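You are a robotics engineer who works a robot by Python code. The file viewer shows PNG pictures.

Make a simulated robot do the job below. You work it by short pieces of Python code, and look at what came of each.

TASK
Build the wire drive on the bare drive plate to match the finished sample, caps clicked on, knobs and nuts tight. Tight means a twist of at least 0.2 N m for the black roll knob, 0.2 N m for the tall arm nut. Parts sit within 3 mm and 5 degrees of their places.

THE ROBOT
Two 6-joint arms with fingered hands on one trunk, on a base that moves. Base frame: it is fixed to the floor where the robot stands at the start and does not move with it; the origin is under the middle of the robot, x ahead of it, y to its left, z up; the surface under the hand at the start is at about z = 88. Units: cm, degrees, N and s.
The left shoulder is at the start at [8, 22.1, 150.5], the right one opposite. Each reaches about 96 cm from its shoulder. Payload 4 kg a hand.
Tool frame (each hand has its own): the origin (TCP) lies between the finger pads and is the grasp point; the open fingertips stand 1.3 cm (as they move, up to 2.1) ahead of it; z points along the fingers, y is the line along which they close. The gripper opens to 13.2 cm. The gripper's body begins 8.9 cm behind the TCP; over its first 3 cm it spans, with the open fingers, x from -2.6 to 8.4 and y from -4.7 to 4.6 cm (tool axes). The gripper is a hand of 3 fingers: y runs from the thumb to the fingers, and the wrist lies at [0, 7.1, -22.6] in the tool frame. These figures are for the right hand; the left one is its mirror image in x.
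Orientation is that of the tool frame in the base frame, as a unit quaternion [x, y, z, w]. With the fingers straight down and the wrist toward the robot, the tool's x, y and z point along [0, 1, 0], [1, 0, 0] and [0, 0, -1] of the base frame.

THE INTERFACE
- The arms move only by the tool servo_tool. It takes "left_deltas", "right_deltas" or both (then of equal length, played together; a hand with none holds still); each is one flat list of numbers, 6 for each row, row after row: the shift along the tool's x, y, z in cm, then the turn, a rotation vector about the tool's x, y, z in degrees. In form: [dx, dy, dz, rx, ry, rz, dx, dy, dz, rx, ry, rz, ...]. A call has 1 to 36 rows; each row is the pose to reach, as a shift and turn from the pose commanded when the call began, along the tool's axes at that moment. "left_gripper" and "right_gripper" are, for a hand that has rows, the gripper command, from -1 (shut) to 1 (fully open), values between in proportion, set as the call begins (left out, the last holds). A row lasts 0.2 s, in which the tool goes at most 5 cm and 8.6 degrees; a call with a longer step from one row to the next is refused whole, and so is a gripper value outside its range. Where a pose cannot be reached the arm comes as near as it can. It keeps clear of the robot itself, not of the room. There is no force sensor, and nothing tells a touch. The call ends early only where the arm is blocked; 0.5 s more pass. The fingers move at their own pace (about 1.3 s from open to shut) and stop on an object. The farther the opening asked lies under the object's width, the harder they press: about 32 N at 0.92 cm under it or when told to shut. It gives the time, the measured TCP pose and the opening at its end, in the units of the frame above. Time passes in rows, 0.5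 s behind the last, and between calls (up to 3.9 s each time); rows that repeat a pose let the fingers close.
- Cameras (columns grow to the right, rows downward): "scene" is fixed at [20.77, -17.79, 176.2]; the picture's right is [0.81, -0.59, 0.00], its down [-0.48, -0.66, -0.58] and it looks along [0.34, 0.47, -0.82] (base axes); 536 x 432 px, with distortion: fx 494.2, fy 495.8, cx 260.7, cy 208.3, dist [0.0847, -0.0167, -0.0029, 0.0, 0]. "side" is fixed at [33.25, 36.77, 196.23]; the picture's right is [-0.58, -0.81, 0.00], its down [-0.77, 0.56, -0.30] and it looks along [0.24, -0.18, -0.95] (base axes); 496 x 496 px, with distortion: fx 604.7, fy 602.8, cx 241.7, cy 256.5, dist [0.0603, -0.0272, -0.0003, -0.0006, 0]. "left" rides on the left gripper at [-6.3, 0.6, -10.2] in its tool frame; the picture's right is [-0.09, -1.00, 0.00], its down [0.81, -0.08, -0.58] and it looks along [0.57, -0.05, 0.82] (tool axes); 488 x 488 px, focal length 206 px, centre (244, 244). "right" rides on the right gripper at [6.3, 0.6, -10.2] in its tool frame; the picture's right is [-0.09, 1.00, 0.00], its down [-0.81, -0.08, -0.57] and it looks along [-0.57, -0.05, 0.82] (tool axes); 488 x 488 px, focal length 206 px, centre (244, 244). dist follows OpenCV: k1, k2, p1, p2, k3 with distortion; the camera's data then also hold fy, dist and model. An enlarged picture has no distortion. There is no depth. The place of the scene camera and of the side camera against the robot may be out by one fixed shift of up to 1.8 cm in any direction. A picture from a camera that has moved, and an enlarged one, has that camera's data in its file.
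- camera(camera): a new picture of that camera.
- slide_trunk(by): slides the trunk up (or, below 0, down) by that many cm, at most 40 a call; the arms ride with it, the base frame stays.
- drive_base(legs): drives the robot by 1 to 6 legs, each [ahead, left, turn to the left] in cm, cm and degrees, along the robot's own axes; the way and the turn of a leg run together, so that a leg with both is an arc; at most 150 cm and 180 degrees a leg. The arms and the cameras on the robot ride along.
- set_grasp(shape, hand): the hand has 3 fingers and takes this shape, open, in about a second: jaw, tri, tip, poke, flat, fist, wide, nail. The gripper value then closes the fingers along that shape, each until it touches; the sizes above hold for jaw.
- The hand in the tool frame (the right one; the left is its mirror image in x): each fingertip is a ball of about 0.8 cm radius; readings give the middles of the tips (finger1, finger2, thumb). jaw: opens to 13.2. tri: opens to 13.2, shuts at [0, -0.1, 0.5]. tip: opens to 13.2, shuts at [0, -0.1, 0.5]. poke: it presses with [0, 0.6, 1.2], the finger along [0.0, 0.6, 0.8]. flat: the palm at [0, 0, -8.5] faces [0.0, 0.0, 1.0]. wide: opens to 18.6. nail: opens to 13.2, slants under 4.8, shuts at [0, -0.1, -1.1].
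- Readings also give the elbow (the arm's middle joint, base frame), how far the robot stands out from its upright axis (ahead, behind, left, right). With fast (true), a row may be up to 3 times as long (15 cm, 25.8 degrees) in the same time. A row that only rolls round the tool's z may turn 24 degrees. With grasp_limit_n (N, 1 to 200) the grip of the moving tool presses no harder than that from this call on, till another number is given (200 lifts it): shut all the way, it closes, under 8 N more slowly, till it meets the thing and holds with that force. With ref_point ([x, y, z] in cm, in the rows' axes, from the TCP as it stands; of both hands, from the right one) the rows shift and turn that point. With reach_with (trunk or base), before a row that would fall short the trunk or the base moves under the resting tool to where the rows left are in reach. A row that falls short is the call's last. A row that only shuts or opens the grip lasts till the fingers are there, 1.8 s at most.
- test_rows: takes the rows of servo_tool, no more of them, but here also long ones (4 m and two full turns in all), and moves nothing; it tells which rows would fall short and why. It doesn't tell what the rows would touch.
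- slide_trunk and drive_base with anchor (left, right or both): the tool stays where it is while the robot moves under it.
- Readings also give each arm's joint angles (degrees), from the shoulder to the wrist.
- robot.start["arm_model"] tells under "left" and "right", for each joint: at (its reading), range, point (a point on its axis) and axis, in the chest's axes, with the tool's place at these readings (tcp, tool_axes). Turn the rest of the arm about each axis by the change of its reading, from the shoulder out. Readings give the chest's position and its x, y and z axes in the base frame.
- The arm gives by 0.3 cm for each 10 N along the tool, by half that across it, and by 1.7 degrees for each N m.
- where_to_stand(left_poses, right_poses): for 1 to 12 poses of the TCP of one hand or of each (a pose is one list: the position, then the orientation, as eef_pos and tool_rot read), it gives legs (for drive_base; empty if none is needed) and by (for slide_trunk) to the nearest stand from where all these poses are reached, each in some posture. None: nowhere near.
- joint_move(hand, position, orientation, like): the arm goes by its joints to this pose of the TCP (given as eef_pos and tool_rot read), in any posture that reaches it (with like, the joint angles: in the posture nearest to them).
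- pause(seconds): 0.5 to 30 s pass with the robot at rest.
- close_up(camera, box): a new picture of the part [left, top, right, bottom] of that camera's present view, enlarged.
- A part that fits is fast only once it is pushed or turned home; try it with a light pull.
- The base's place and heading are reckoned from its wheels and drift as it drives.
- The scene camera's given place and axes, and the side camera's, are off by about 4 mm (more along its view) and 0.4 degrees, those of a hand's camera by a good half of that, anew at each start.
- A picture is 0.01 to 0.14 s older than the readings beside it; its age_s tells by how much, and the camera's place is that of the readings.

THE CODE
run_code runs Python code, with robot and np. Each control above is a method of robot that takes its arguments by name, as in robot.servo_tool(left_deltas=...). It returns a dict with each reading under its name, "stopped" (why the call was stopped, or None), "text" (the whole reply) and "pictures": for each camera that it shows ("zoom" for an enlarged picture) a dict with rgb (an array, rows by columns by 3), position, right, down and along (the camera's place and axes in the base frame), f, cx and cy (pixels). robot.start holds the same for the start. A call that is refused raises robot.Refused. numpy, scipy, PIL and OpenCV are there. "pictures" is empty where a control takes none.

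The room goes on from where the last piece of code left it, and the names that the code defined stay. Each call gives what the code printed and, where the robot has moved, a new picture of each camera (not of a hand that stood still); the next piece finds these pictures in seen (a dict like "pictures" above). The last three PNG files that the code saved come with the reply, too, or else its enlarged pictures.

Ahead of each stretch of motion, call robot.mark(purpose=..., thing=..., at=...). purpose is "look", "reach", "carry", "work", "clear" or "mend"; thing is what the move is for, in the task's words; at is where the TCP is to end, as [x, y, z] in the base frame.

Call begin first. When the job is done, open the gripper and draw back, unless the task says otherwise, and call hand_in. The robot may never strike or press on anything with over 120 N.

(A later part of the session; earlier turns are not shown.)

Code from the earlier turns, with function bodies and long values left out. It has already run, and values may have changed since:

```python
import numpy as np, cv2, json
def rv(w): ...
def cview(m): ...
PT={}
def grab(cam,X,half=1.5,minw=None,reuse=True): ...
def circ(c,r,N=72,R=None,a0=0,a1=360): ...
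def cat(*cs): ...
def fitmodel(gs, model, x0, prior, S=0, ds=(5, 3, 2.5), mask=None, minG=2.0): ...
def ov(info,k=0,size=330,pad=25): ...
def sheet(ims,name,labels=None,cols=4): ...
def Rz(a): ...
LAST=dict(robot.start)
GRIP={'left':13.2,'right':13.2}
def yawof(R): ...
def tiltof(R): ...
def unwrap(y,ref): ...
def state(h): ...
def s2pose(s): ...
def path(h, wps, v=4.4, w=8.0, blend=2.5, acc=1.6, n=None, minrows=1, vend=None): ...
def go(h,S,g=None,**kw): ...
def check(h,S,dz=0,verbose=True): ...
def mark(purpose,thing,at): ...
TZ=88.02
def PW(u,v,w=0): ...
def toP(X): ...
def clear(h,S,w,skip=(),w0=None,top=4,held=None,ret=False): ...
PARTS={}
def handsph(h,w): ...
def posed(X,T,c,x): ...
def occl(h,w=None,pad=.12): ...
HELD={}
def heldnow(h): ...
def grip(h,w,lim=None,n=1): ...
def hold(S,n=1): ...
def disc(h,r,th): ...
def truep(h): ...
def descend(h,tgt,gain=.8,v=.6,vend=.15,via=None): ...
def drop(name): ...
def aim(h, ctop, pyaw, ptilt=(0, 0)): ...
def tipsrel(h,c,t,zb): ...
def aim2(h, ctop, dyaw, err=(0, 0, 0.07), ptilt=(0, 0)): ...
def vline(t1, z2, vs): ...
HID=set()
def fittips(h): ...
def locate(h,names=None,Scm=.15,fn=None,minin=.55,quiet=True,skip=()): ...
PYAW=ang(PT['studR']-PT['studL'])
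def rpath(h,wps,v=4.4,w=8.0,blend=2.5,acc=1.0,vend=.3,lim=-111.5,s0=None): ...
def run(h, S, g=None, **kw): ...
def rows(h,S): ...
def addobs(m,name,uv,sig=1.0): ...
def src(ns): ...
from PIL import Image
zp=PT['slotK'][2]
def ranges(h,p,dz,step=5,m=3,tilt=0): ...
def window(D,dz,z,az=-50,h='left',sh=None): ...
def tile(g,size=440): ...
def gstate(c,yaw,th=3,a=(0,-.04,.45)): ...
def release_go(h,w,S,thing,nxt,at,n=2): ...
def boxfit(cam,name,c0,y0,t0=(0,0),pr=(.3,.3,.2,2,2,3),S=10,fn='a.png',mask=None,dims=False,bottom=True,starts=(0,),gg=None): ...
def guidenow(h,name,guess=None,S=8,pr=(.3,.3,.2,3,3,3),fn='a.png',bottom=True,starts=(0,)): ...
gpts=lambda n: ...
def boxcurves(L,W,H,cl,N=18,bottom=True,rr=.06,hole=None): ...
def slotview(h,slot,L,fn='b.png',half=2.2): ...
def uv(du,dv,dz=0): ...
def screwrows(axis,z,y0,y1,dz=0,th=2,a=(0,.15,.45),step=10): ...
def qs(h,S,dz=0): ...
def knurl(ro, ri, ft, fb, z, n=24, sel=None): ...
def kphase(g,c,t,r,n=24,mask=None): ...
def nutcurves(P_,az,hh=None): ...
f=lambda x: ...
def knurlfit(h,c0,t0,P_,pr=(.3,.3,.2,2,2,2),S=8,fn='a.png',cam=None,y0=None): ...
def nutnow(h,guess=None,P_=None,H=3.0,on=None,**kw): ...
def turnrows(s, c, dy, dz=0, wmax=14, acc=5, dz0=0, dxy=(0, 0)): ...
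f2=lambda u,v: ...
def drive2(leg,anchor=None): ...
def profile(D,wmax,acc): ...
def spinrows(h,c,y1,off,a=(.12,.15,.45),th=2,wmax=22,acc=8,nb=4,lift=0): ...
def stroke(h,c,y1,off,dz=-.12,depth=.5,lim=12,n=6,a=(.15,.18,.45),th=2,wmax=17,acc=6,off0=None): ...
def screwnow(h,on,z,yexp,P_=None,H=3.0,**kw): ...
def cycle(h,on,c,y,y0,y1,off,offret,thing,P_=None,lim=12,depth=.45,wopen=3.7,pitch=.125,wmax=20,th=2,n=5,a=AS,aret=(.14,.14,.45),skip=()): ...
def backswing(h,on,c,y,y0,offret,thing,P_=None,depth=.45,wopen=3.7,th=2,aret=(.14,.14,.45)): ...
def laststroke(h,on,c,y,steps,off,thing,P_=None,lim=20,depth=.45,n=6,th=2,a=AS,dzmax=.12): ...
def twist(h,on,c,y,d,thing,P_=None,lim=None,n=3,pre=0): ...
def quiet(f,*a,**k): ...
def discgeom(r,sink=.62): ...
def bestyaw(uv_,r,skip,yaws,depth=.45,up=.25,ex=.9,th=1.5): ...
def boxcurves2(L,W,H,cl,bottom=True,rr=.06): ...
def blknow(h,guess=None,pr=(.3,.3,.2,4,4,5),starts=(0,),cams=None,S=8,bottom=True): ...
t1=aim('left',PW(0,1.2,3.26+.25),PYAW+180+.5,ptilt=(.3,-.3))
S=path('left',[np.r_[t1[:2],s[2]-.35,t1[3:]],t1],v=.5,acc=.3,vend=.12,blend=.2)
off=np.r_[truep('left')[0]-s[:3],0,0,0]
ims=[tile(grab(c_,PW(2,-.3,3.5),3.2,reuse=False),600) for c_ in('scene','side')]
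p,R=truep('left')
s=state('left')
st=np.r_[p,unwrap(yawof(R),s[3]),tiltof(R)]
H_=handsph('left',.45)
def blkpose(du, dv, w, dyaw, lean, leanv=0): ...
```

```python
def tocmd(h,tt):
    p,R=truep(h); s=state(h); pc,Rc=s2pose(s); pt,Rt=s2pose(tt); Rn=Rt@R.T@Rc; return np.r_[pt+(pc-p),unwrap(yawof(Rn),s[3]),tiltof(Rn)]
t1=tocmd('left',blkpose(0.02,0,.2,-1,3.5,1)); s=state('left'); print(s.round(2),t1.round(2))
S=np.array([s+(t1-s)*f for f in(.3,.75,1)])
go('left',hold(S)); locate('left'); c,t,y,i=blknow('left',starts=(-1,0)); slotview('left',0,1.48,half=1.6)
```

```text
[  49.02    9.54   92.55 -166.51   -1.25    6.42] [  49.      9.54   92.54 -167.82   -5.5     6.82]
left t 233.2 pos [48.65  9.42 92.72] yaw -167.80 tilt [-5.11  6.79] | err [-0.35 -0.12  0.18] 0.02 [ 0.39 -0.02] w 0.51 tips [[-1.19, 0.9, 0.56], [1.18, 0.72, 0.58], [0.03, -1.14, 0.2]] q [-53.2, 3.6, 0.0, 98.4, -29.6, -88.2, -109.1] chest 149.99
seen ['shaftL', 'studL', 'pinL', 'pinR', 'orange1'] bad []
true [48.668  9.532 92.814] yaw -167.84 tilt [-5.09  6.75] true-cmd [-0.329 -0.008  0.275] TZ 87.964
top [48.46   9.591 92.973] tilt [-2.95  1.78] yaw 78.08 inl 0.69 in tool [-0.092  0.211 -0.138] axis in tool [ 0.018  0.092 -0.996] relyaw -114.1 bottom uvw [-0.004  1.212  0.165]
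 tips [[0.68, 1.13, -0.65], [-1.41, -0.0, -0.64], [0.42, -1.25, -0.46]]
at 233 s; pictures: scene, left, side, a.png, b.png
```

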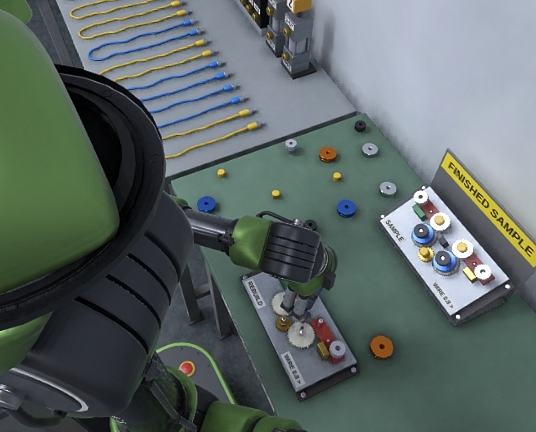

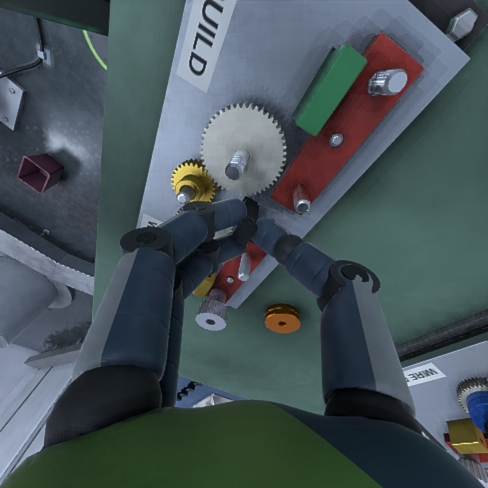

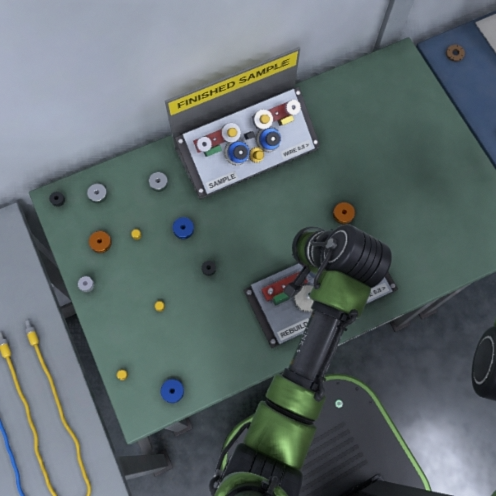

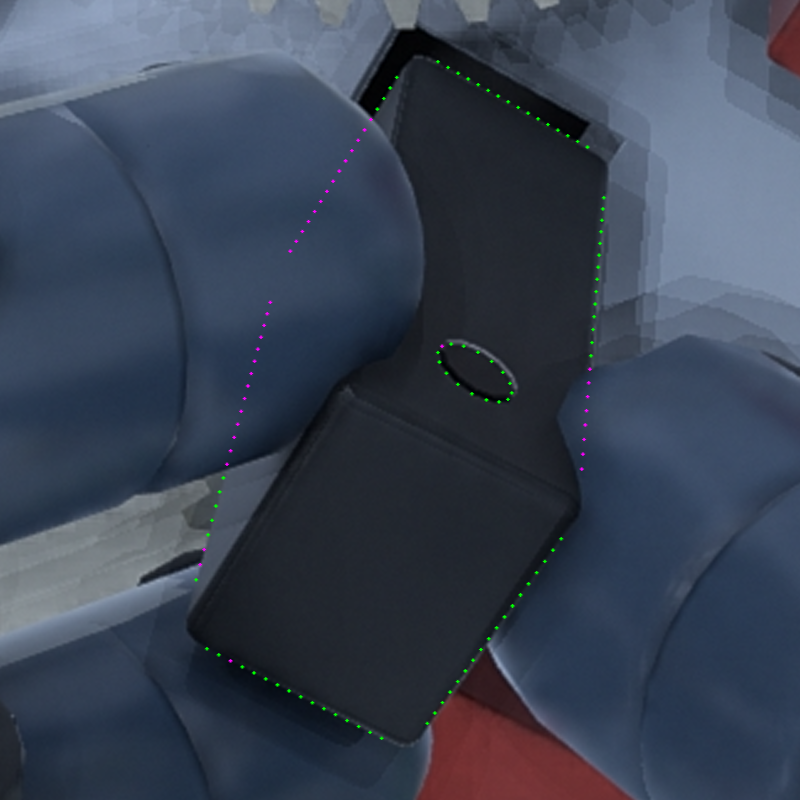

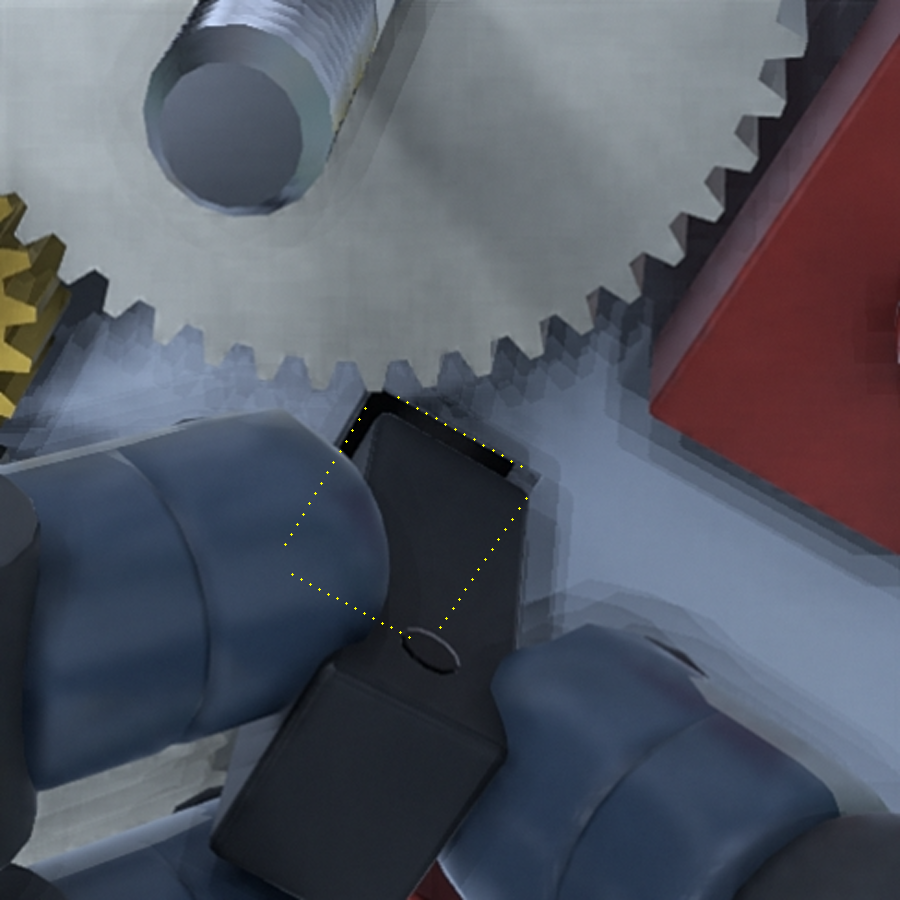

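```python
s=state('left'); S=vline(s,s[2]-.68,[.1,.15,.2]); S[:,:3]+=np.outer(np.linspace(.2,1,len(S)),uv(.03,-.015)); print(S.round(2))
go('left',hold(S)); locate('left'); c,t,y,i=blknow('left',starts=(0,),bottom=False)
```

```text
[[  48.99    9.53   92.44 -167.82   -5.5     6.82]
 [  48.99    9.53   92.29 -167.82   -5.5     6.82]
 [  48.99    9.52   92.09 -167.82   -5.5     6.82]
 [  48.98    9.52   91.96 -167.82   -5.5     6.82]
 [  48.98    9.51   91.86 -167.82   -5.5     6.82]]
left t 234.6 pos [48.6   9.51 92.2 ] yaw -167.81 tilt [-5.1  6.8] | err [-0.38 -0.    0.34] 0.02 [ 0.39 -0.02] w 0.51 tips [[-1.19, 0.9, 0.56], [1.18, 0.72, 0.58], [0.03, -1.14, 0.2]] q [-53.2, 3.6, 0.0, 97.4, -29.6, -87.3, -108.6] chest 149.99
seen ['shaftL', 'pinL', 'pinR', 'orange1'] bad []
true [48.637  9.499 92.206] yaw -167.79 tilt [-5.07  6.77] true-cmd [-0.342 -0.012  0.35 ] TZ 87.963
top [48.43   9.55  92.344] tilt [-4.16  1.5 ] yaw 77.82 inl 0.74 in tool [-0.086  0.209 -0.116] axis in tool [-0.004  0.093 -0.996] relyaw -114.4 bottom uvw [ 0.107  1.219 -0.459]
 tips [[0.69, 1.14, -0.6], [-1.39, -0.0, -0.65], [0.44, -1.24, -0.44]]
at 235 s; pictures: scene, left, side, a.png
```

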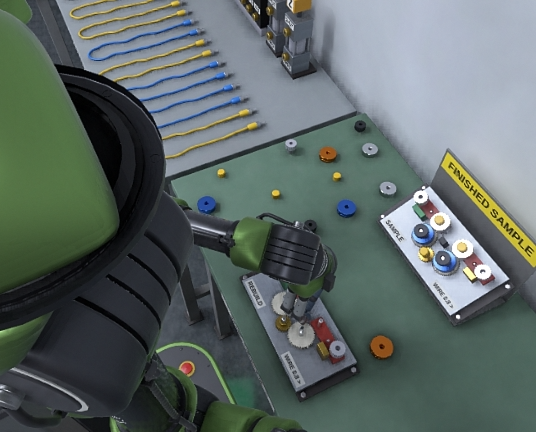

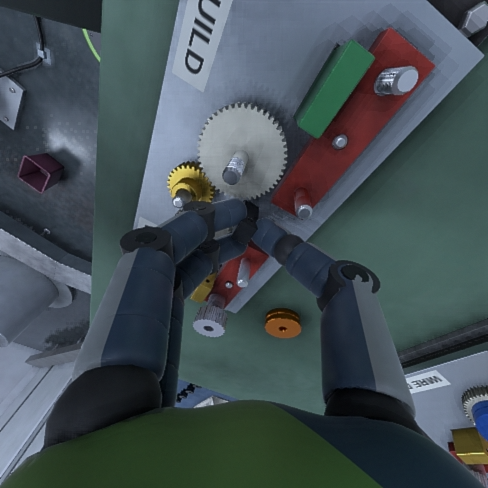

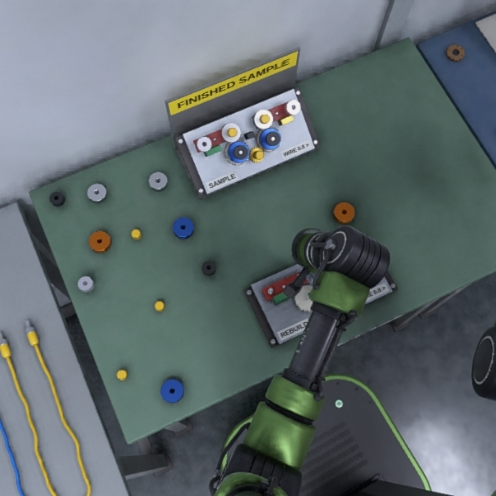

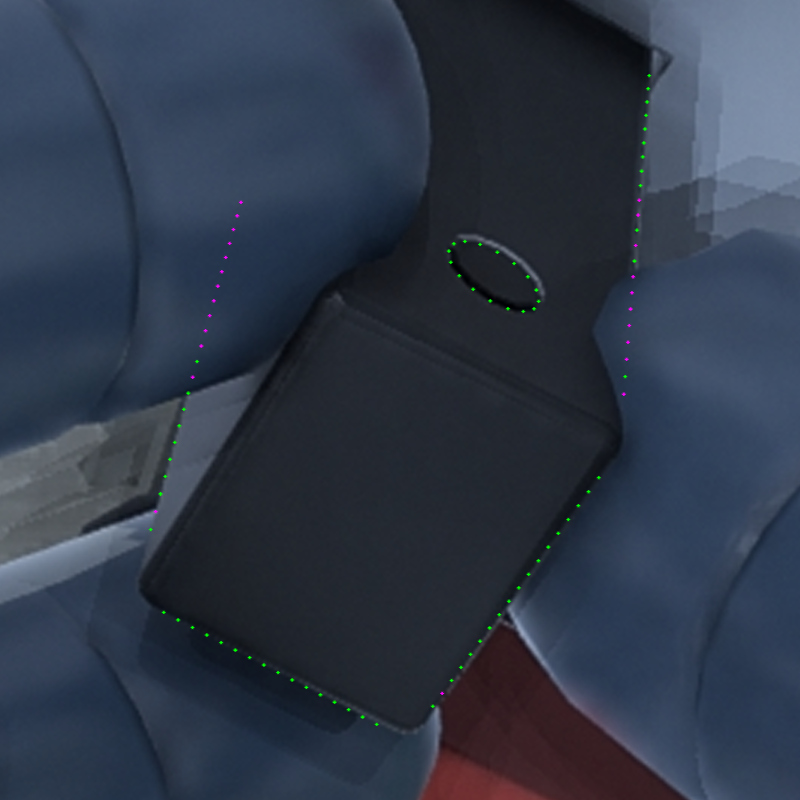

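```python
mark('clear','black wire guide',state('left')[:3]); grip('left',1.55,200,n=1); locate('left')
c,t,y,i=blknow('left',(PW(0,1.2,2.3),np.zeros(2),PYAW+180),pr=(.08,.08,.4,2,2,2),S=25,bottom=False); print(toP(c)); HELD.pop('left')
PARTS['blk']=dict(c=PW(0,1.2,-1),yaw=PYAW)
```

```text
left t 236.0 pos [48.61  9.52 92.19] yaw -167.81 tilt [-5.1  6.8] | err [-0.37  0.01  0.33] 0.02 [ 0.39 -0.02] w 1.53 tips [[-1.15, 1.47, 0.5], [1.22, 1.55, 0.55], [0.02, -1.69, 0.42]] q [-53.2, 3.6, 0.0, 97.4, -29.6, -87.2, -108.6] chest 149.99
seen ['shaftL', 'pinL', 'pinR', 'orange1'] bad []
true [48.651  9.51  92.196] yaw -167.80 tilt [-5.08  6.77] true-cmd [-0.331  0.     0.342] TZ 87.963
top [48.327  9.366 91.839] tilt [-0.12 -0.05] yaw 78.17 inl 0.88 in tool [0.048 0.296 0.404] axis in tool [ 0.059  0.134 -0.989] relyaw -114.0 bottom uvw [ 0.065  1.194 -0.973]
 tips [[0.61, 1.57, -0.01], [-1.58, 0.67, 0.09], [0.82, -1.79, -0.28]]
[0.0586606  1.19050473 2.28663241]
at 236 s; pictures: scene, left, side, a.png
```

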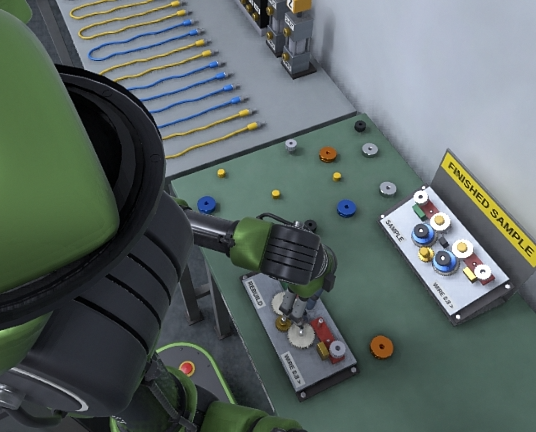

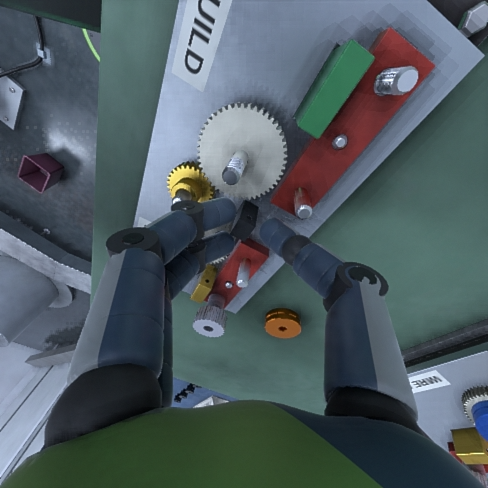

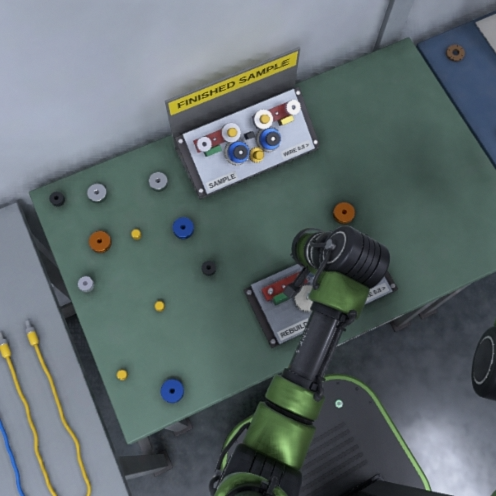

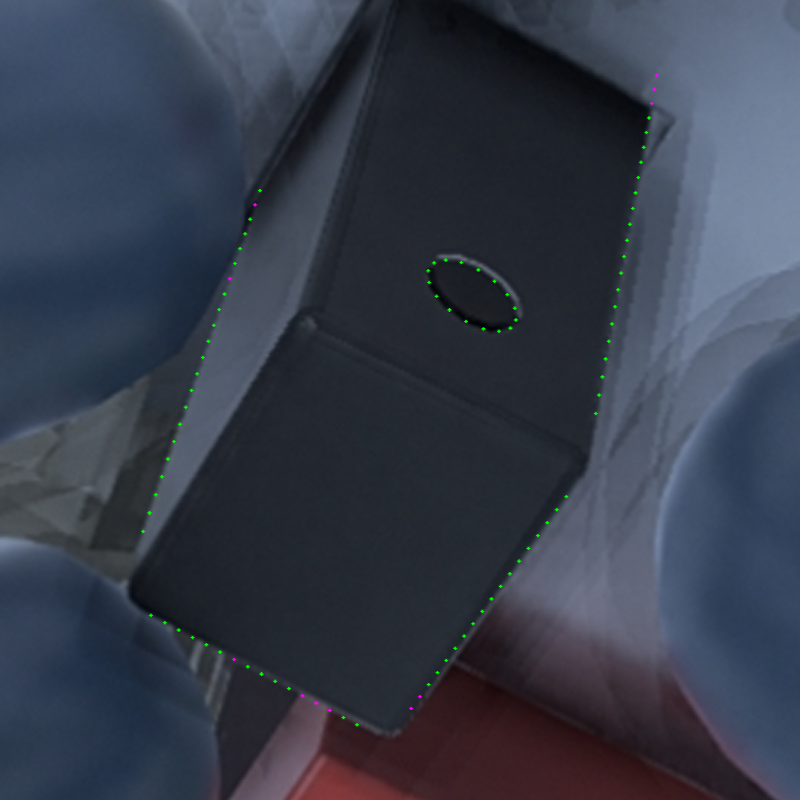

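```python
def minup(uv_,r,skip,yw,depth=.45,ex=.8,th=1.5,need=.12):
    yc,w=discgeom(r)
    for up in np.arange(.15,2.2,.1):
        m=[]
        for ww in(w,w+ex): m+=clear('left',[gstate(PW(*uv_,2.4+up+k-depth),yw,th,(.08,yc,.45)) for k in(0,.5,1,1.5)],ww,skip=skip,ret=True)[:1]
        m.sort()
        if m[0][0]>=need: return round(float(up),2),m[0][0],m[0][1]
    return 9,m[0][0],m[0][1]
print(discgeom(2.0),discgeom(1.8))
print('L',[(yw,)+minup((-3.3,-.83),2.0,('shaftL',),yw) for yw in list(range(-226,-210,2))+[-175,-172,-169,-166]])
print('R',[(yw,)+minup((3.3,-.83),2.0,('shaftR',),yw) for yw in range(-174,-156,2)])
print(ranges('left',PW(-3.3,-.83,5.8),0,5),ranges('left',PT['blue2']+[0,0,2],0,10),ranges('left',PT['blue1']+[0,0,2],0,10))
```

```text
(np.float64(0.09548293271416579), np.float64(3.2990341345716687)) (np.float64(0.10923837146572594), np.float64(2.871523257068548))
L [(-226, 0.75, 0.13, 'blk'), (-224, 0.55, 0.15, 'blk'), (-222, 0.15, 0.12, 'blk'), (-220, 0.15, 0.2, 'gear1'), (-218, 0.15, 0.2, 'gear1'), (-216, 0.15, 0.2, 'gear1'), (-214, 0.55, 0.12, 'arm1'), (-212, 1.45, 0.14, 'arm1'), (-175, 1.75, 0.13, 'arm1'), (-172, 1.25, 0.12, 'arm1'), (-169, 1.35, 0.14, 'shaftP'), (-166, 1.55, 0.13, 'shaftP')]
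R [(-174, 1.55, 0.12, 'arm2'), (-172, 1.35, 0.14, 'arm2'), (-170, 0.15, 0.12, 'arm2'), (-168, 0.15, 0.2, 'arm2'), (-166, 0.15, 0.2, 'arm2'), (-164, 0.15, 0.2, 'arm2'), (-162, 0.25, 0.12, 'blk'), (-160, 0.55, 0.12, 'blk'), (-158, 0.85, 0.14, 'blk')]
['-225..-140(j7 -168..-88)', '30..115(j7 87..166)'] ['-180..-90(j7 -167..-77)', '80..160(j7 79..156)'] ['-190..-80(j7 -160..-54)', '30..140(j7 53..158)']
at 236 s; pictures: none, as the robot has not moved
```

```python
OFF=np.array([-.3,-.08,.33]); AD=(.08,.1,.45)
cD=PT['blue2'].copy(); YD=-168; tg=gstate(cD-[0,0,.42],YD,1.5,AD); hv=tg+[0,0,2.6,0,0,0]-np.r_[OFF,0,0,0]; s=state('left')
up=s.copy(); up[:3]+=uv(-.25,.15,3.4)
S=rpath('left',[up,np.r_[48.5,24,zp+6.0,YD,hv[4:]],np.r_[hv[:2],hv[2]+.8,hv[3:]],hv],acc=.9,blend=1.5); print(S.round(1)); check('left',S); clear('left',S+np.r_[OFF,0,0,0],1.55,top=6)
mark('reach','blue roll',tg[:3]); run('left',hold(S)); locate('left',fn='b.png'); print(PT['blue2'])
Image.fromarray(tile(grab('left',PT['blue2']-[0,0,.6],2.9,reuse=False),700)).save('a.png')
```

```text
[[  49.     9.5   92.5 -167.8   -5.5    6.8]
 [  49.1    9.6   93.9 -167.8   -5.5    6.8]
 [  49.1   11.2   95.3 -167.8   -5.     6.3]
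 [  49.    14.3   95.4 -167.9   -3.8    5.1]
 [  48.8   18.1   95.4 -167.9   -2.5    3.7]
 [  48.6   21.7   95.5 -168.    -1.1    2.3]
 [  48.5   25.    95.4 -168.    -0.3    1.5]
 [  48.4   28.    94.9 -168.    -0.3    1.5]
 [  48.4   30.8   94.4 -168.    -0.3    1.5]
 [  48.4   33.2   94.  -168.    -0.3    1.5]
 [  48.3   35.4   93.6 -168.    -0.3    1.5]
 [  48.3   37.3   93.3 -168.    -0.3    1.5]
 [  48.3   39.    93.  -168.    -0.3    1.5]
 [  48.3   40.3   92.8 -168.    -0.3    1.5]
 [  48.3   41.4   92.6 -168.    -0.3    1.5]
 [  48.3   42.2   92.4 -168.    -0.3    1.5]
 [  48.2   42.3   91.9 -168.    -0.3    1.5]
 [  48.2   42.3   91.7 -168.    -0.3    1.5]]
rows 18 ikerr 0.01 margin 20.7 qmin [ -52.  -31.    0.   97.  -33.  -91. -151.] qmax [  -6.    4.    0.  126.  -17.  -59. -109.] qend [  -6.  -31.    0.  125.  -17.  -59. -151.]
clear [(0.22, 'shaftR', (0, 10)), (0.4, 'blk', (0, 29)), (0.7, 'shaftP', (0, 26)), (0.96, 'pinion', (0, 28)), (1.0, 'arm1', (0, 41)), (1.0, 'shaftL', (3, 14))]
left t 240.6 pos [48.16 42.25 92.11] yaw -168.01 tilt [-0.03  1.38] | err [-0.09 -0.04  0.41] -0.01 [ 0.28 -0.08] w 1.48 tips [[-1.15, 1.47, 0.5], [1.3, 1.5, 0.53], [0.02, -1.69, 0.42]] q [-7.0, -31.8, 0.0, 126.0, -18.6, -59.8, -149.7] chest 149.91
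seen ['knob1', 'blue2', 'cap1', 'cap3'] bad []
true [48.046 42.312 92.099] yaw -168.05 tilt [-0.06  1.37] true-cmd [-0.202  0.026  0.414] TZ 87.963
[47.85431752 42.09201599 89.40364679]
at 241 s; pictures: scene, left, side, b.png, a.png
```

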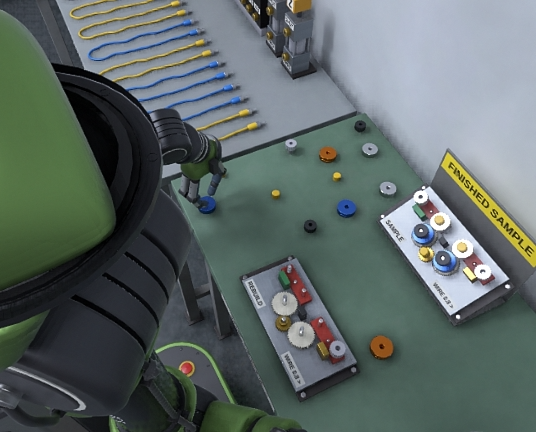

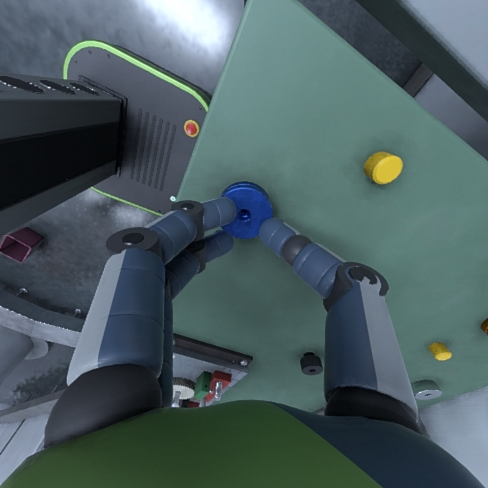

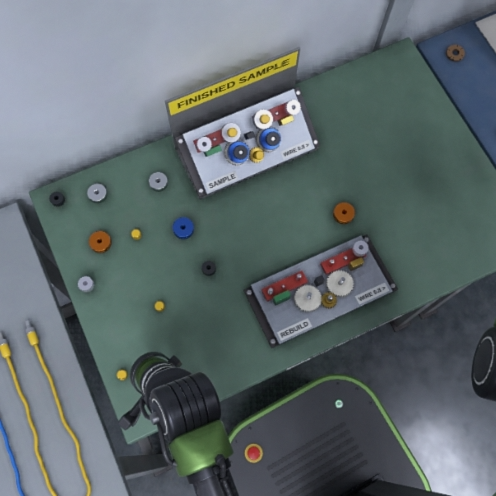

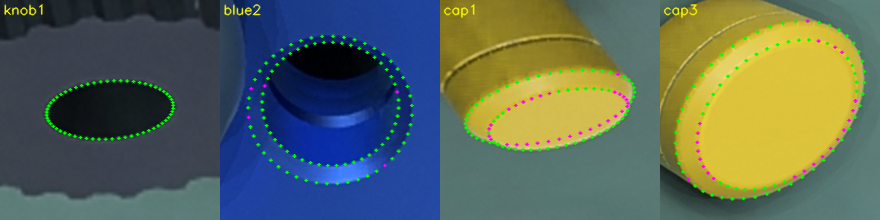

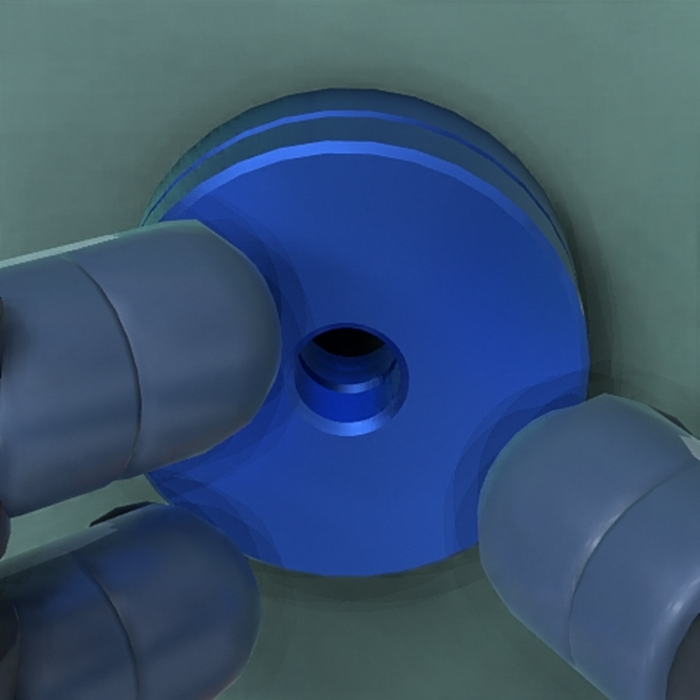

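```python
def disccurves(P_,az):
    r,ch,h,rc,rb,cb=P_[:6]; A=np.degrees(az)
    L=[circ([0,0,-ch],r,40,a0=A-70,a1=A+70),circ([0,0,0],r-ch,30,a0=A-70,a1=A+70),circ([0,0,0],P_[6],40,a0=A+100,a1=A+260),circ([0,0,-h+P_[7]],r,30,a0=A-55,a1=A+55),circ([0,0,0],rc,36),circ([0,0,-cb],rb,16,a0=A+110,a1=A+250)]
    return cat(*L)
def discfit(h,c0,t0,P_,pr=(.3,.3,.2,2,2,.001),fn='a.png',dims=False,cam=None):
    g=grab(cam or h,c0-[0,0,.5],P_[0]+.8,reuse=False); m=occl(h,pad=.03)
    xh,ih=fitmodel([g],lambda x:cat(circ(c0+[x[0],x[1],0],P_[3]),circ(c0+[x[0],x[1],-P_[1]],P_[0])),[0,0],[1,1],25,mask=m); c1=c0+[xh[0],xh[1],0]
    cl=cview(g)['position']-c1; az=np.arctan2(cl[1],cl[0])
    if dims: x,info=fitmodel([g],lambda x:posed(*disccurves(x[6:],az),c1,x[:6]),np.r_[0,0,0,t0,0,P_],list(pr)+[.03,.02,.001,.02,.01,.02,.03,.04],0,(5,3,2,2),mask=m); print(x[6:].round(3))
    else: X,T_=disccurves(P_,az); x,info=fitmodel([g],lambda x:posed(X,T_,c1,x),np.r_[0,0,0,t0,0],pr,0,(5,3,2,2),mask=m)
    if fn: sheet([ov(info,0,800)],fn)
    return c1+x[:3],x[3:5],x[6:],info
def discnow(h,P_,guess=None,on=None,**kw):
    c0,t0=heldnow(h)[:2] if guess is None else guess
    c,t,_,info=discfit(h,c0,t0,P_,**kw); p,R=truep(h); Rp=rv(np.radians(np.r_[t,0])); HELD[h]=(R.T@(c-p),R.T@Rp); b=c+Rp@[0,0,-P_[2]]
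    print('top',c.round(3),'w %.3f'%toP(c)[2],'tilt',t.round(2),'inl %.2f'%info['inl'],'in tool',HELD[h][0].round(3),'' if on is None else 'bottom-%s %s'%(on,(b-PT[on]).round(3))); tipsrel(h,c,t,0); return c,t,info
cD=np.r_[PT['blue2'][:2],TZ+1.42]
c,t,BLUEP,i=discfit('left',cD,np.zeros(2),[2.0,.08,1.42,.51,.43,.08,1.95,.06],pr=(.2,.2,.002,.01,.01,.001),dims=True); print(c,i['inl'])
```

```text
[2.003 0.073 1.42  0.519 0.434 0.079 1.939 0.088]
[47.85421229 42.08166537 89.38311966] 0.7916666666666666
at 241 s; pictures: a.png
```

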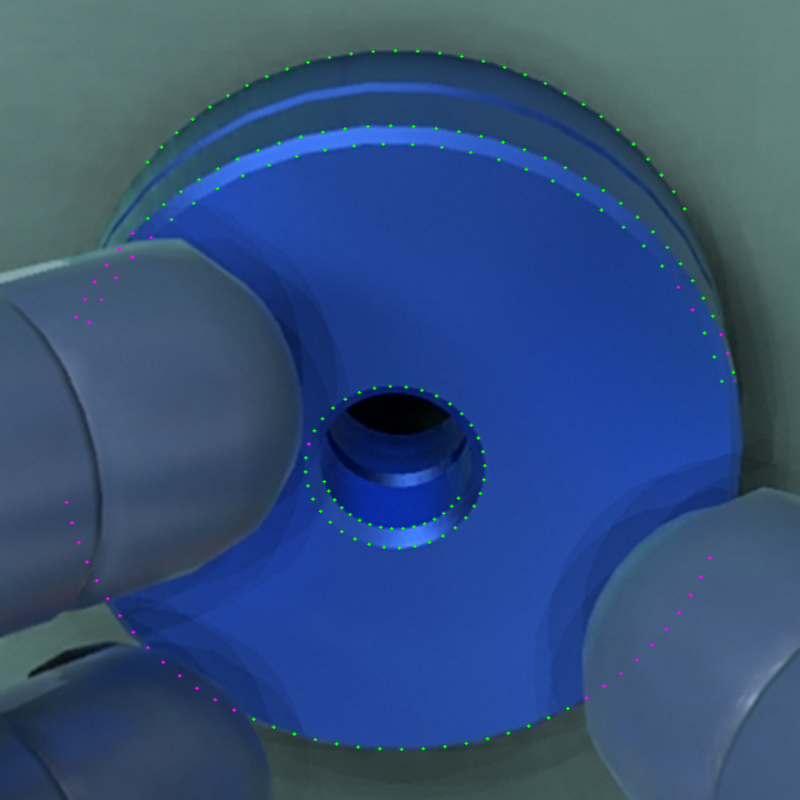

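```python
def pickdisc(h,name,c,P_,yaw,a,wopen,lim=12,depth=.42,n=6,th=1.5):
    tg=gstate(np.r_[c[:2],TZ+P_[2]-depth],yaw,th,a); S=descend(h,tg,gain=1,v=.75,via=state(h)[2]-.7); off=np.r_[truep(h)[0]-state(h)[:3],0,0,0]; clear(h,S[2:]+off,wopen)
    r=go(h,np.vstack([state(h),S]) if GRIP[h]<-2 else S,wopen,grasp_limit_n=200); assert not r.get('stopped'); grip(h,0,lim,n=n); drop(name); locate(h)
    return discnow(h,P_,(c,np.zeros(2)),pr=(.3,.3,.03,2,2,.001))
cD=c.copy(); c,t,i=pickdisc('left','blue2',cD,BLUEP,YD,AD,5.4)
```

```text
clear [(0.08, 'table', (4, 44)), (0.79, 'blue2', (3, 14)), (3.67, 'cap3', (4, 39)), (10.15, 'cap2', (4, 37))]
left t 242.3 pos [48.1  42.09 89.54] yaw -168.01 tilt [-0.02  1.21] | err [-0.05 -0.07  0.54] -0.01 [ 0.3  -0.24] w 5.37 tips [[-1.2, 3.44, 0.55], [1.22, 3.48, 0.66], [-0.01, -3.59, 0.35]] q [-7.6, -31.5, 0.0, 121.7, -19.8, -56.1, -147.5] chest 149.91
left t 244.9 pos [47.93 42.03 89.43] yaw -168.01 tilt [-0.02  1.21] | err [-0.22 -0.13  0.43] -0.01 [ 0.3  -0.24] w 3.3 tips [[-1.26, 2.27, 0.57], [1.2, 2.3, 0.48], [-0.02, -2.49, 0.27]] q [-7.6, -31.6, 0.0, 121.6, -19.8, -56.0, -147.4] chest 149.91
seen ['cap3'] bad []
true [47.972 42.165 89.476] yaw -168.05 tilt [0.   1.25] true-cmd [-0.177  0.006  0.479] TZ 87.964
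top [47.914 42.123 89.361] w -0.193 tilt [ 0.21 -0.26] inl 0.89 in tool [0.029 0.063 0.116] 
tips r,z over bottom [(2.57, -0.39), (2.53, -0.31), (2.55, -0.22)]
at 245 s; pictures: scene, left, side, a.png
```

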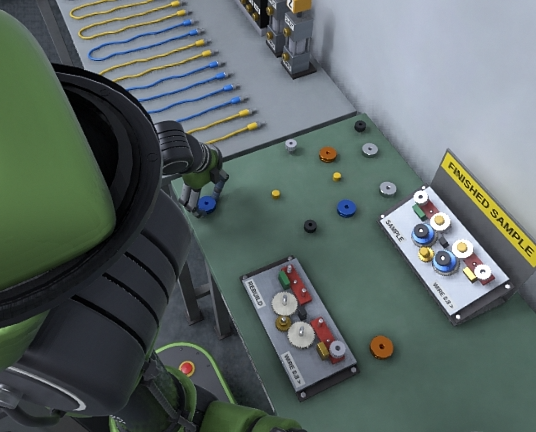

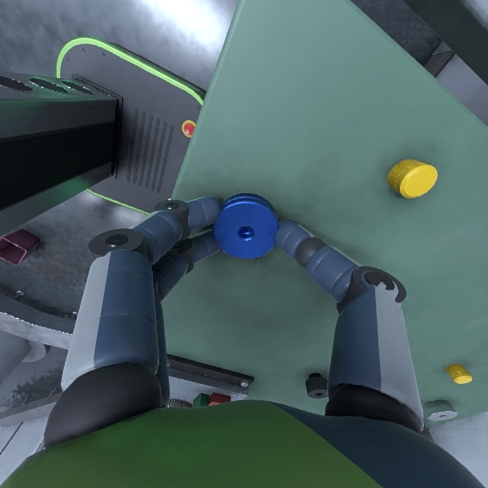

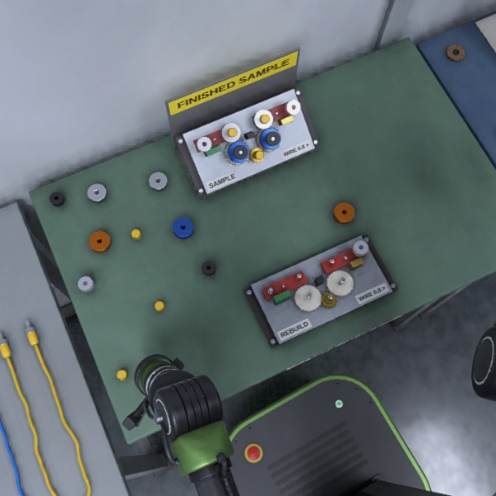

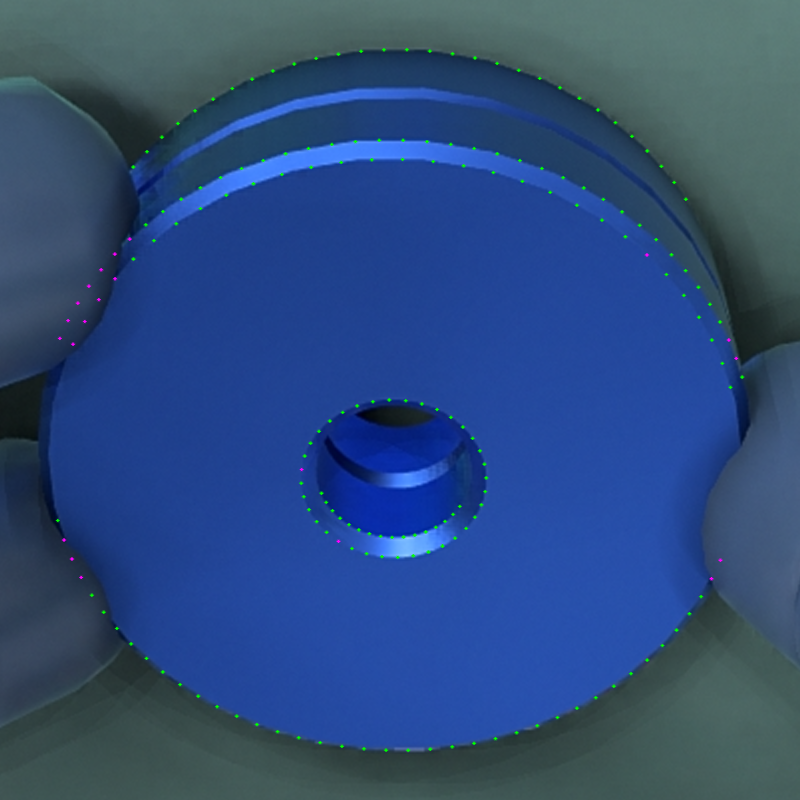

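```python
t1=aim2('left',PT['shaftL']+[0,0,1.42+.4],-218-state('left')[3],err=(-.28,-.03,.36)); print(t1.round(2)); s=state('left')
S=rpath('left',[np.r_[s[:2],s[2]+2.6,s[3:]],np.r_[47.5,22,t1[2]+.3,s[3:]*.3+t1[3:]*.7],np.r_[t1[:2],t1[2]+.25,t1[3:]],t1],acc=.8,blend=1.8)
print(S.round(1)); check('left',S); clear('left',S+np.r_[OFF,0,0,0],3.3,held=disc('left',2,1.42))
mark('carry','blue roll',np.r_[t1[:2],zp+2.7]); run('left',hold(S)); locate('left'); c,t,i=discnow('left',BLUEP,on='shaftL')
```

```text
[  47.31   13.05   95.18 -218.05    1.03    1.13]
[[  48.1   42.2   89.5 -168.    -0.3    1.5]
 [  48.1   42.1   90.8 -168.1   -0.3    1.5]
 [  48.1   40.5   91.9 -170.9   -0.2    1.4]
 [  48.    37.7   92.5 -175.7   -0.1    1.4]
 [  47.9   34.3   93.1 -181.7    0.     1.4]
 [  47.8   31.    93.7 -187.4    0.2    1.3]
 [  47.7   28.    94.3 -192.6    0.3    1.3]
 [  47.6   25.2   94.9 -197.4    0.5    1.3]
 [  47.5   22.8   95.3 -201.7    0.6    1.2]
 [  47.5   20.5   95.5 -205.5    0.7    1.2]
 [  47.4   18.6   95.5 -208.8    0.8    1.2]
 [  47.4   16.9   95.5 -211.6    0.9    1.2]
 [  47.4   15.5   95.4 -213.9    0.9    1.2]
 [  47.3   14.4   95.4 -215.7    1.     1.1]
 [  47.3   13.6   95.4 -217.1    1.     1.1]
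 [  47.3   13.1   95.4 -218.     1.     1.1]
 [  47.3   13.1   95.2 -218.     1.     1.1]]
rows 17 ikerr 0.01 margin 11.4 qmin [ -50.  -31.    0.  112.  -20.  -70. -161.] qmax [  -6.   -7.    0.  125.  -12.  -56. -147.] qend [ -50.   -7.    0.  112.  -12.  -69. -161.]
clear [(0.34, 'table', (0, 64)), (0.37, 'shaftL', (16, 69)), (1.83, 'arm1', (16, 44)), (2.15, 'shaftP', (16, 53))]
left t 249.0 pos [47.17 12.89 95.4 ] yaw -218.18 tilt [1.32 0.75] | err [-0.14 -0.16  0.22] -0.13 [ 0.29 -0.39] w 3.3 tips [[-1.26, 2.27, 0.57], [1.2, 2.3, 0.48], [-0.02, -2.49, 0.27]] q [-51.4, -6.8, 0.0, 113.1, -13.7, -70.0, -159.5] chest 149.96
seen ['shaftR', 'studL', 'pinL', 'orange1'] bad []
true [47.091 12.951 95.479] yaw -218.18 tilt [1.24 0.69] true-cmd [-0.223 -0.102  0.3  ] TZ 87.965
top [47.024 12.971 95.344] w 5.790 tilt [ 0.17 -0.88] inl 0.89 in tool [0.028 0.061 0.136] bottom-shaftL [ 0.081 -0.065  0.319]
tips r,z over bottom [(2.57, -0.36), (2.54, -0.27), (2.55, -0.22)]
at 249 s; pictures: scene, left, side, a.png
```

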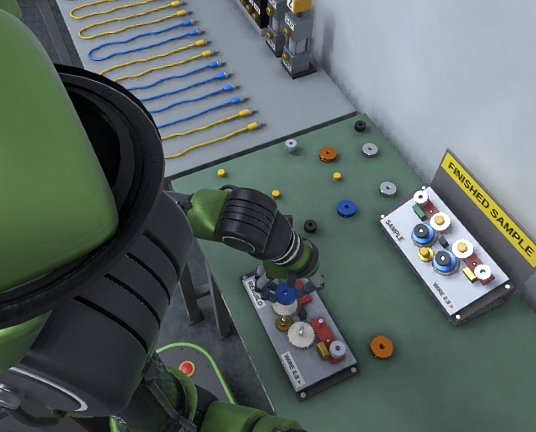

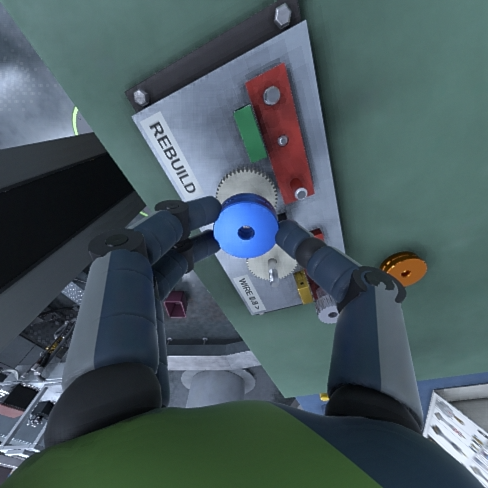

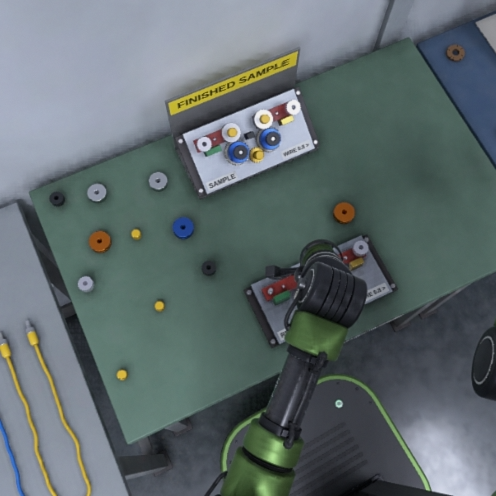

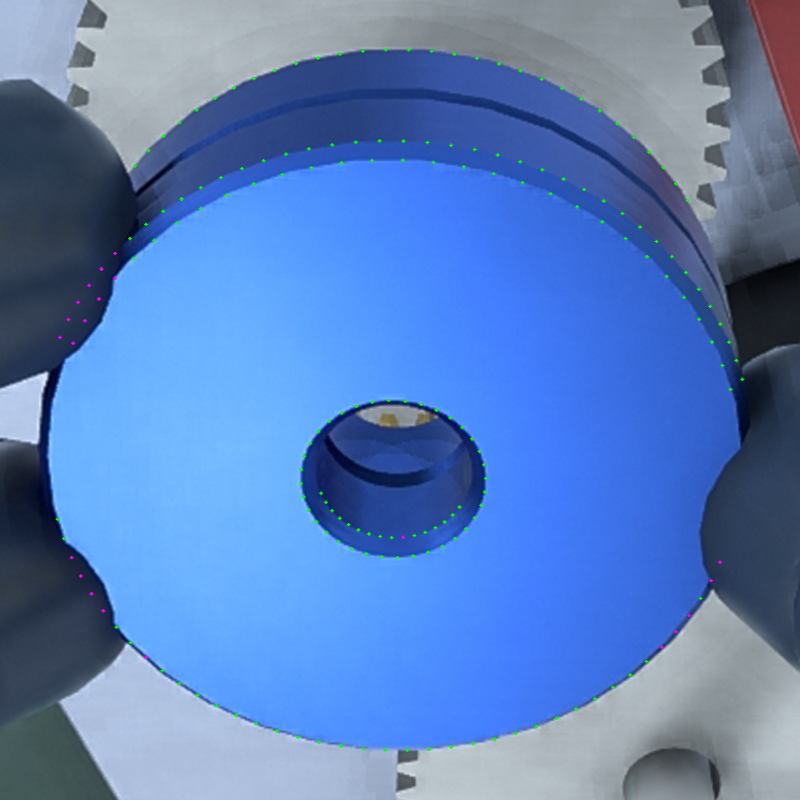

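```python
def engage(h,P_,on,depth=.6,k=1.0):
    c,t,y=heldnow(h); gap=c[2]-P_[2]-PT[on][2]
    t1=aim(h,np.r_[PT[on][:2]+(PT[on][:2]-c[:2])*.15,c[2]-max(0,gap-.2)],y,ptilt=t*.15); S=np.vstack([t1,vline(t1,t1[2]-min(gap,.2)-depth,[.15,.2,.25])])
    r=go(h,hold(S)); locate(h); return discnow(h,P_,on=on)
c,t,i=engage('left',BLUEP,'shaftL')
```

```text
left t 250.8 pos [47.   13.05 94.5 ] yaw -218.18 tilt [1.17 1.57] | err [-0.25 -0.08  0.24] -0.12 [ 0.29 -0.31] w 3.3 tips [[-1.26, 2.27, 0.57], [1.2, 2.3, 0.48], [-0.02, -2.49, 0.27]] q [-50.9, -6.9, 0.0, 111.8, -12.7, -69.0, -159.6] chest 149.96
seen ['shaftP', 'studL', 'pinL', 'orange1'] bad []
true [46.986 13.038 94.54 ] yaw -218.19 tilt [1.2 1.6] true-cmd [-0.262 -0.094  0.281] TZ 87.965
top [46.921 13.056 94.41 ] w 4.856 tilt [ 0.3  -0.05] inl 0.89 in tool [0.027 0.058 0.132] bottom-shaftL [-0.042  0.023 -0.615]
tips r,z over bottom [(2.57, -0.37), (2.54, -0.27), (2.54, -0.22)]
at 251 s; pictures: scene, left, side, a.png
```

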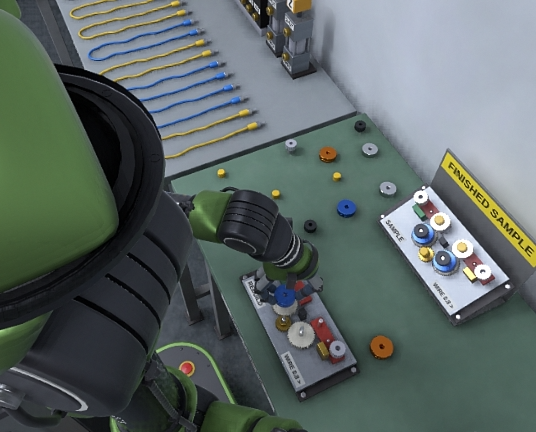

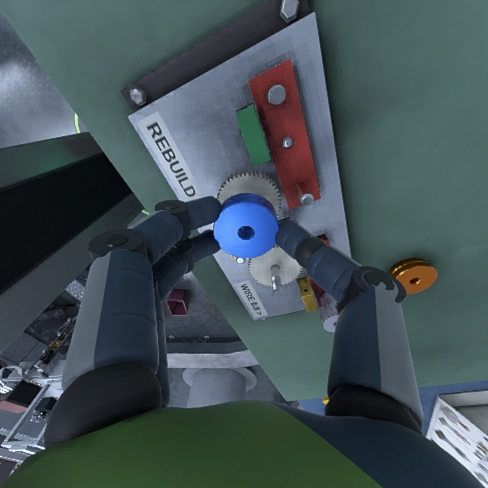

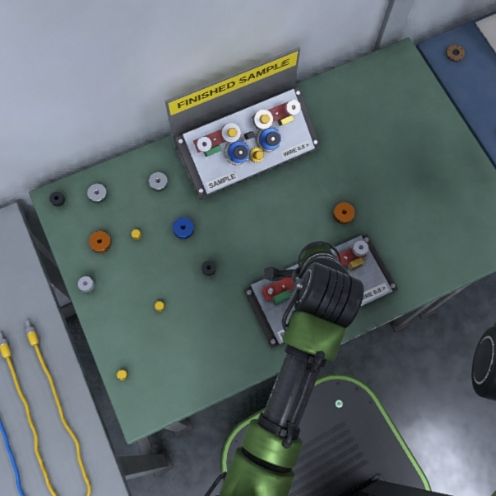

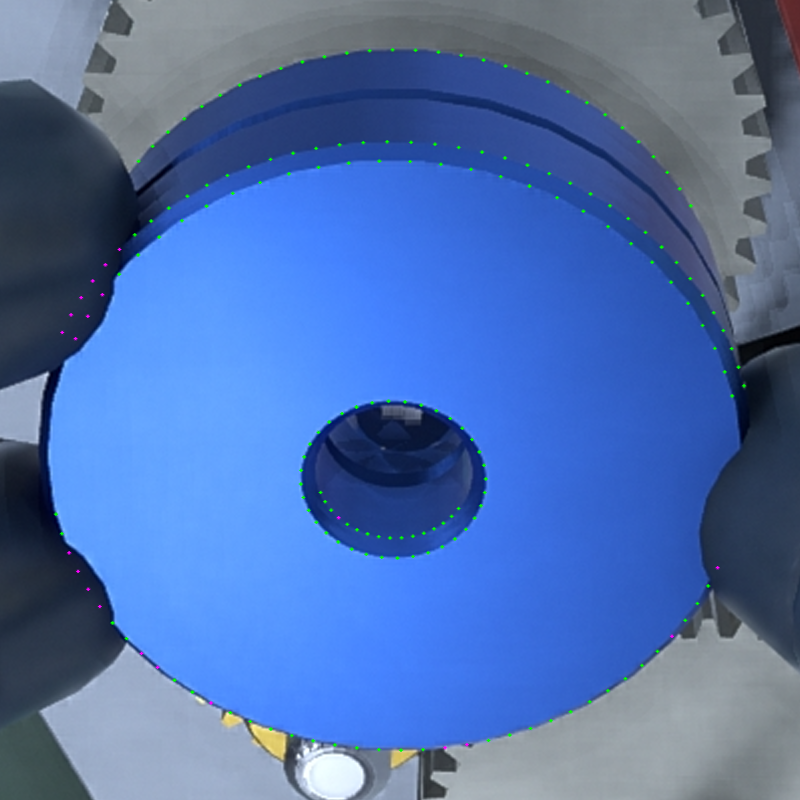

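```python
def lower(h,P_,on,wtop,skip=(),shift=None):
    c,t,y=heldnow(h); s=state(h); off=np.r_[truep(h)[0]-s[:3],0,0,0]; t1=s.copy(); t1[:2]+=(PT[on][:2]-c[:2])*.7 if shift is None else shift
    S=vline(t1,s[2]-(toP(c)[2]-wtop),[.25,.35,.4]); clear(h,S+off,LAST[h+'_width'],skip=(on,)+tuple(skip),top=5)
    r=go(h,hold(S)); locate(h); return discnow(h,P_,on=on)
c,t,i=lower('left',BLUEP,'shaftL',2.44)
```

```text
clear [(0.2, 'gear1', (8, 44)), (0.28, 'arm1', (8, 44)), (0.37, 'blk', (8, 42)), (1.21, 'plate', (8, 44)), (1.46, 'pinion', (8, 14))]
left t 252.9 pos [47.02 13.09 91.99] yaw -218.18 tilt [1.17 1.57] | err [-0.26 -0.03  0.15] -0.12 [ 0.29 -0.31] w 3.3 tips [[-1.26, 2.27, 0.57], [1.21, 2.26, 0.48], [-0.02, -2.49, 0.27]] q [-50.8, -7.5, 0.0, 108.4, -13.1, -65.0, -158.7] chest 149.9
seen ['shaftL', 'shaftP', 'studL', 'pinL', 'pinR', 'orange1'] bad []
true [46.996 13.077 92.151] yaw -218.19 tilt [1.12 1.6 ] true-cmd [-0.283 -0.043  0.306] TZ 87.964
top [46.944 13.068 92.029] w 2.475 tilt [-0.14  0.13] inl 0.83 in tool [0.038 0.031 0.123] bottom-shaftL [-0.024  0.025 -2.996]
tips r,z over bottom [(2.6, -0.37), (2.53, -0.28), (2.52, -0.23)]
at 253 s; pictures: scene, left, side, a.png
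```

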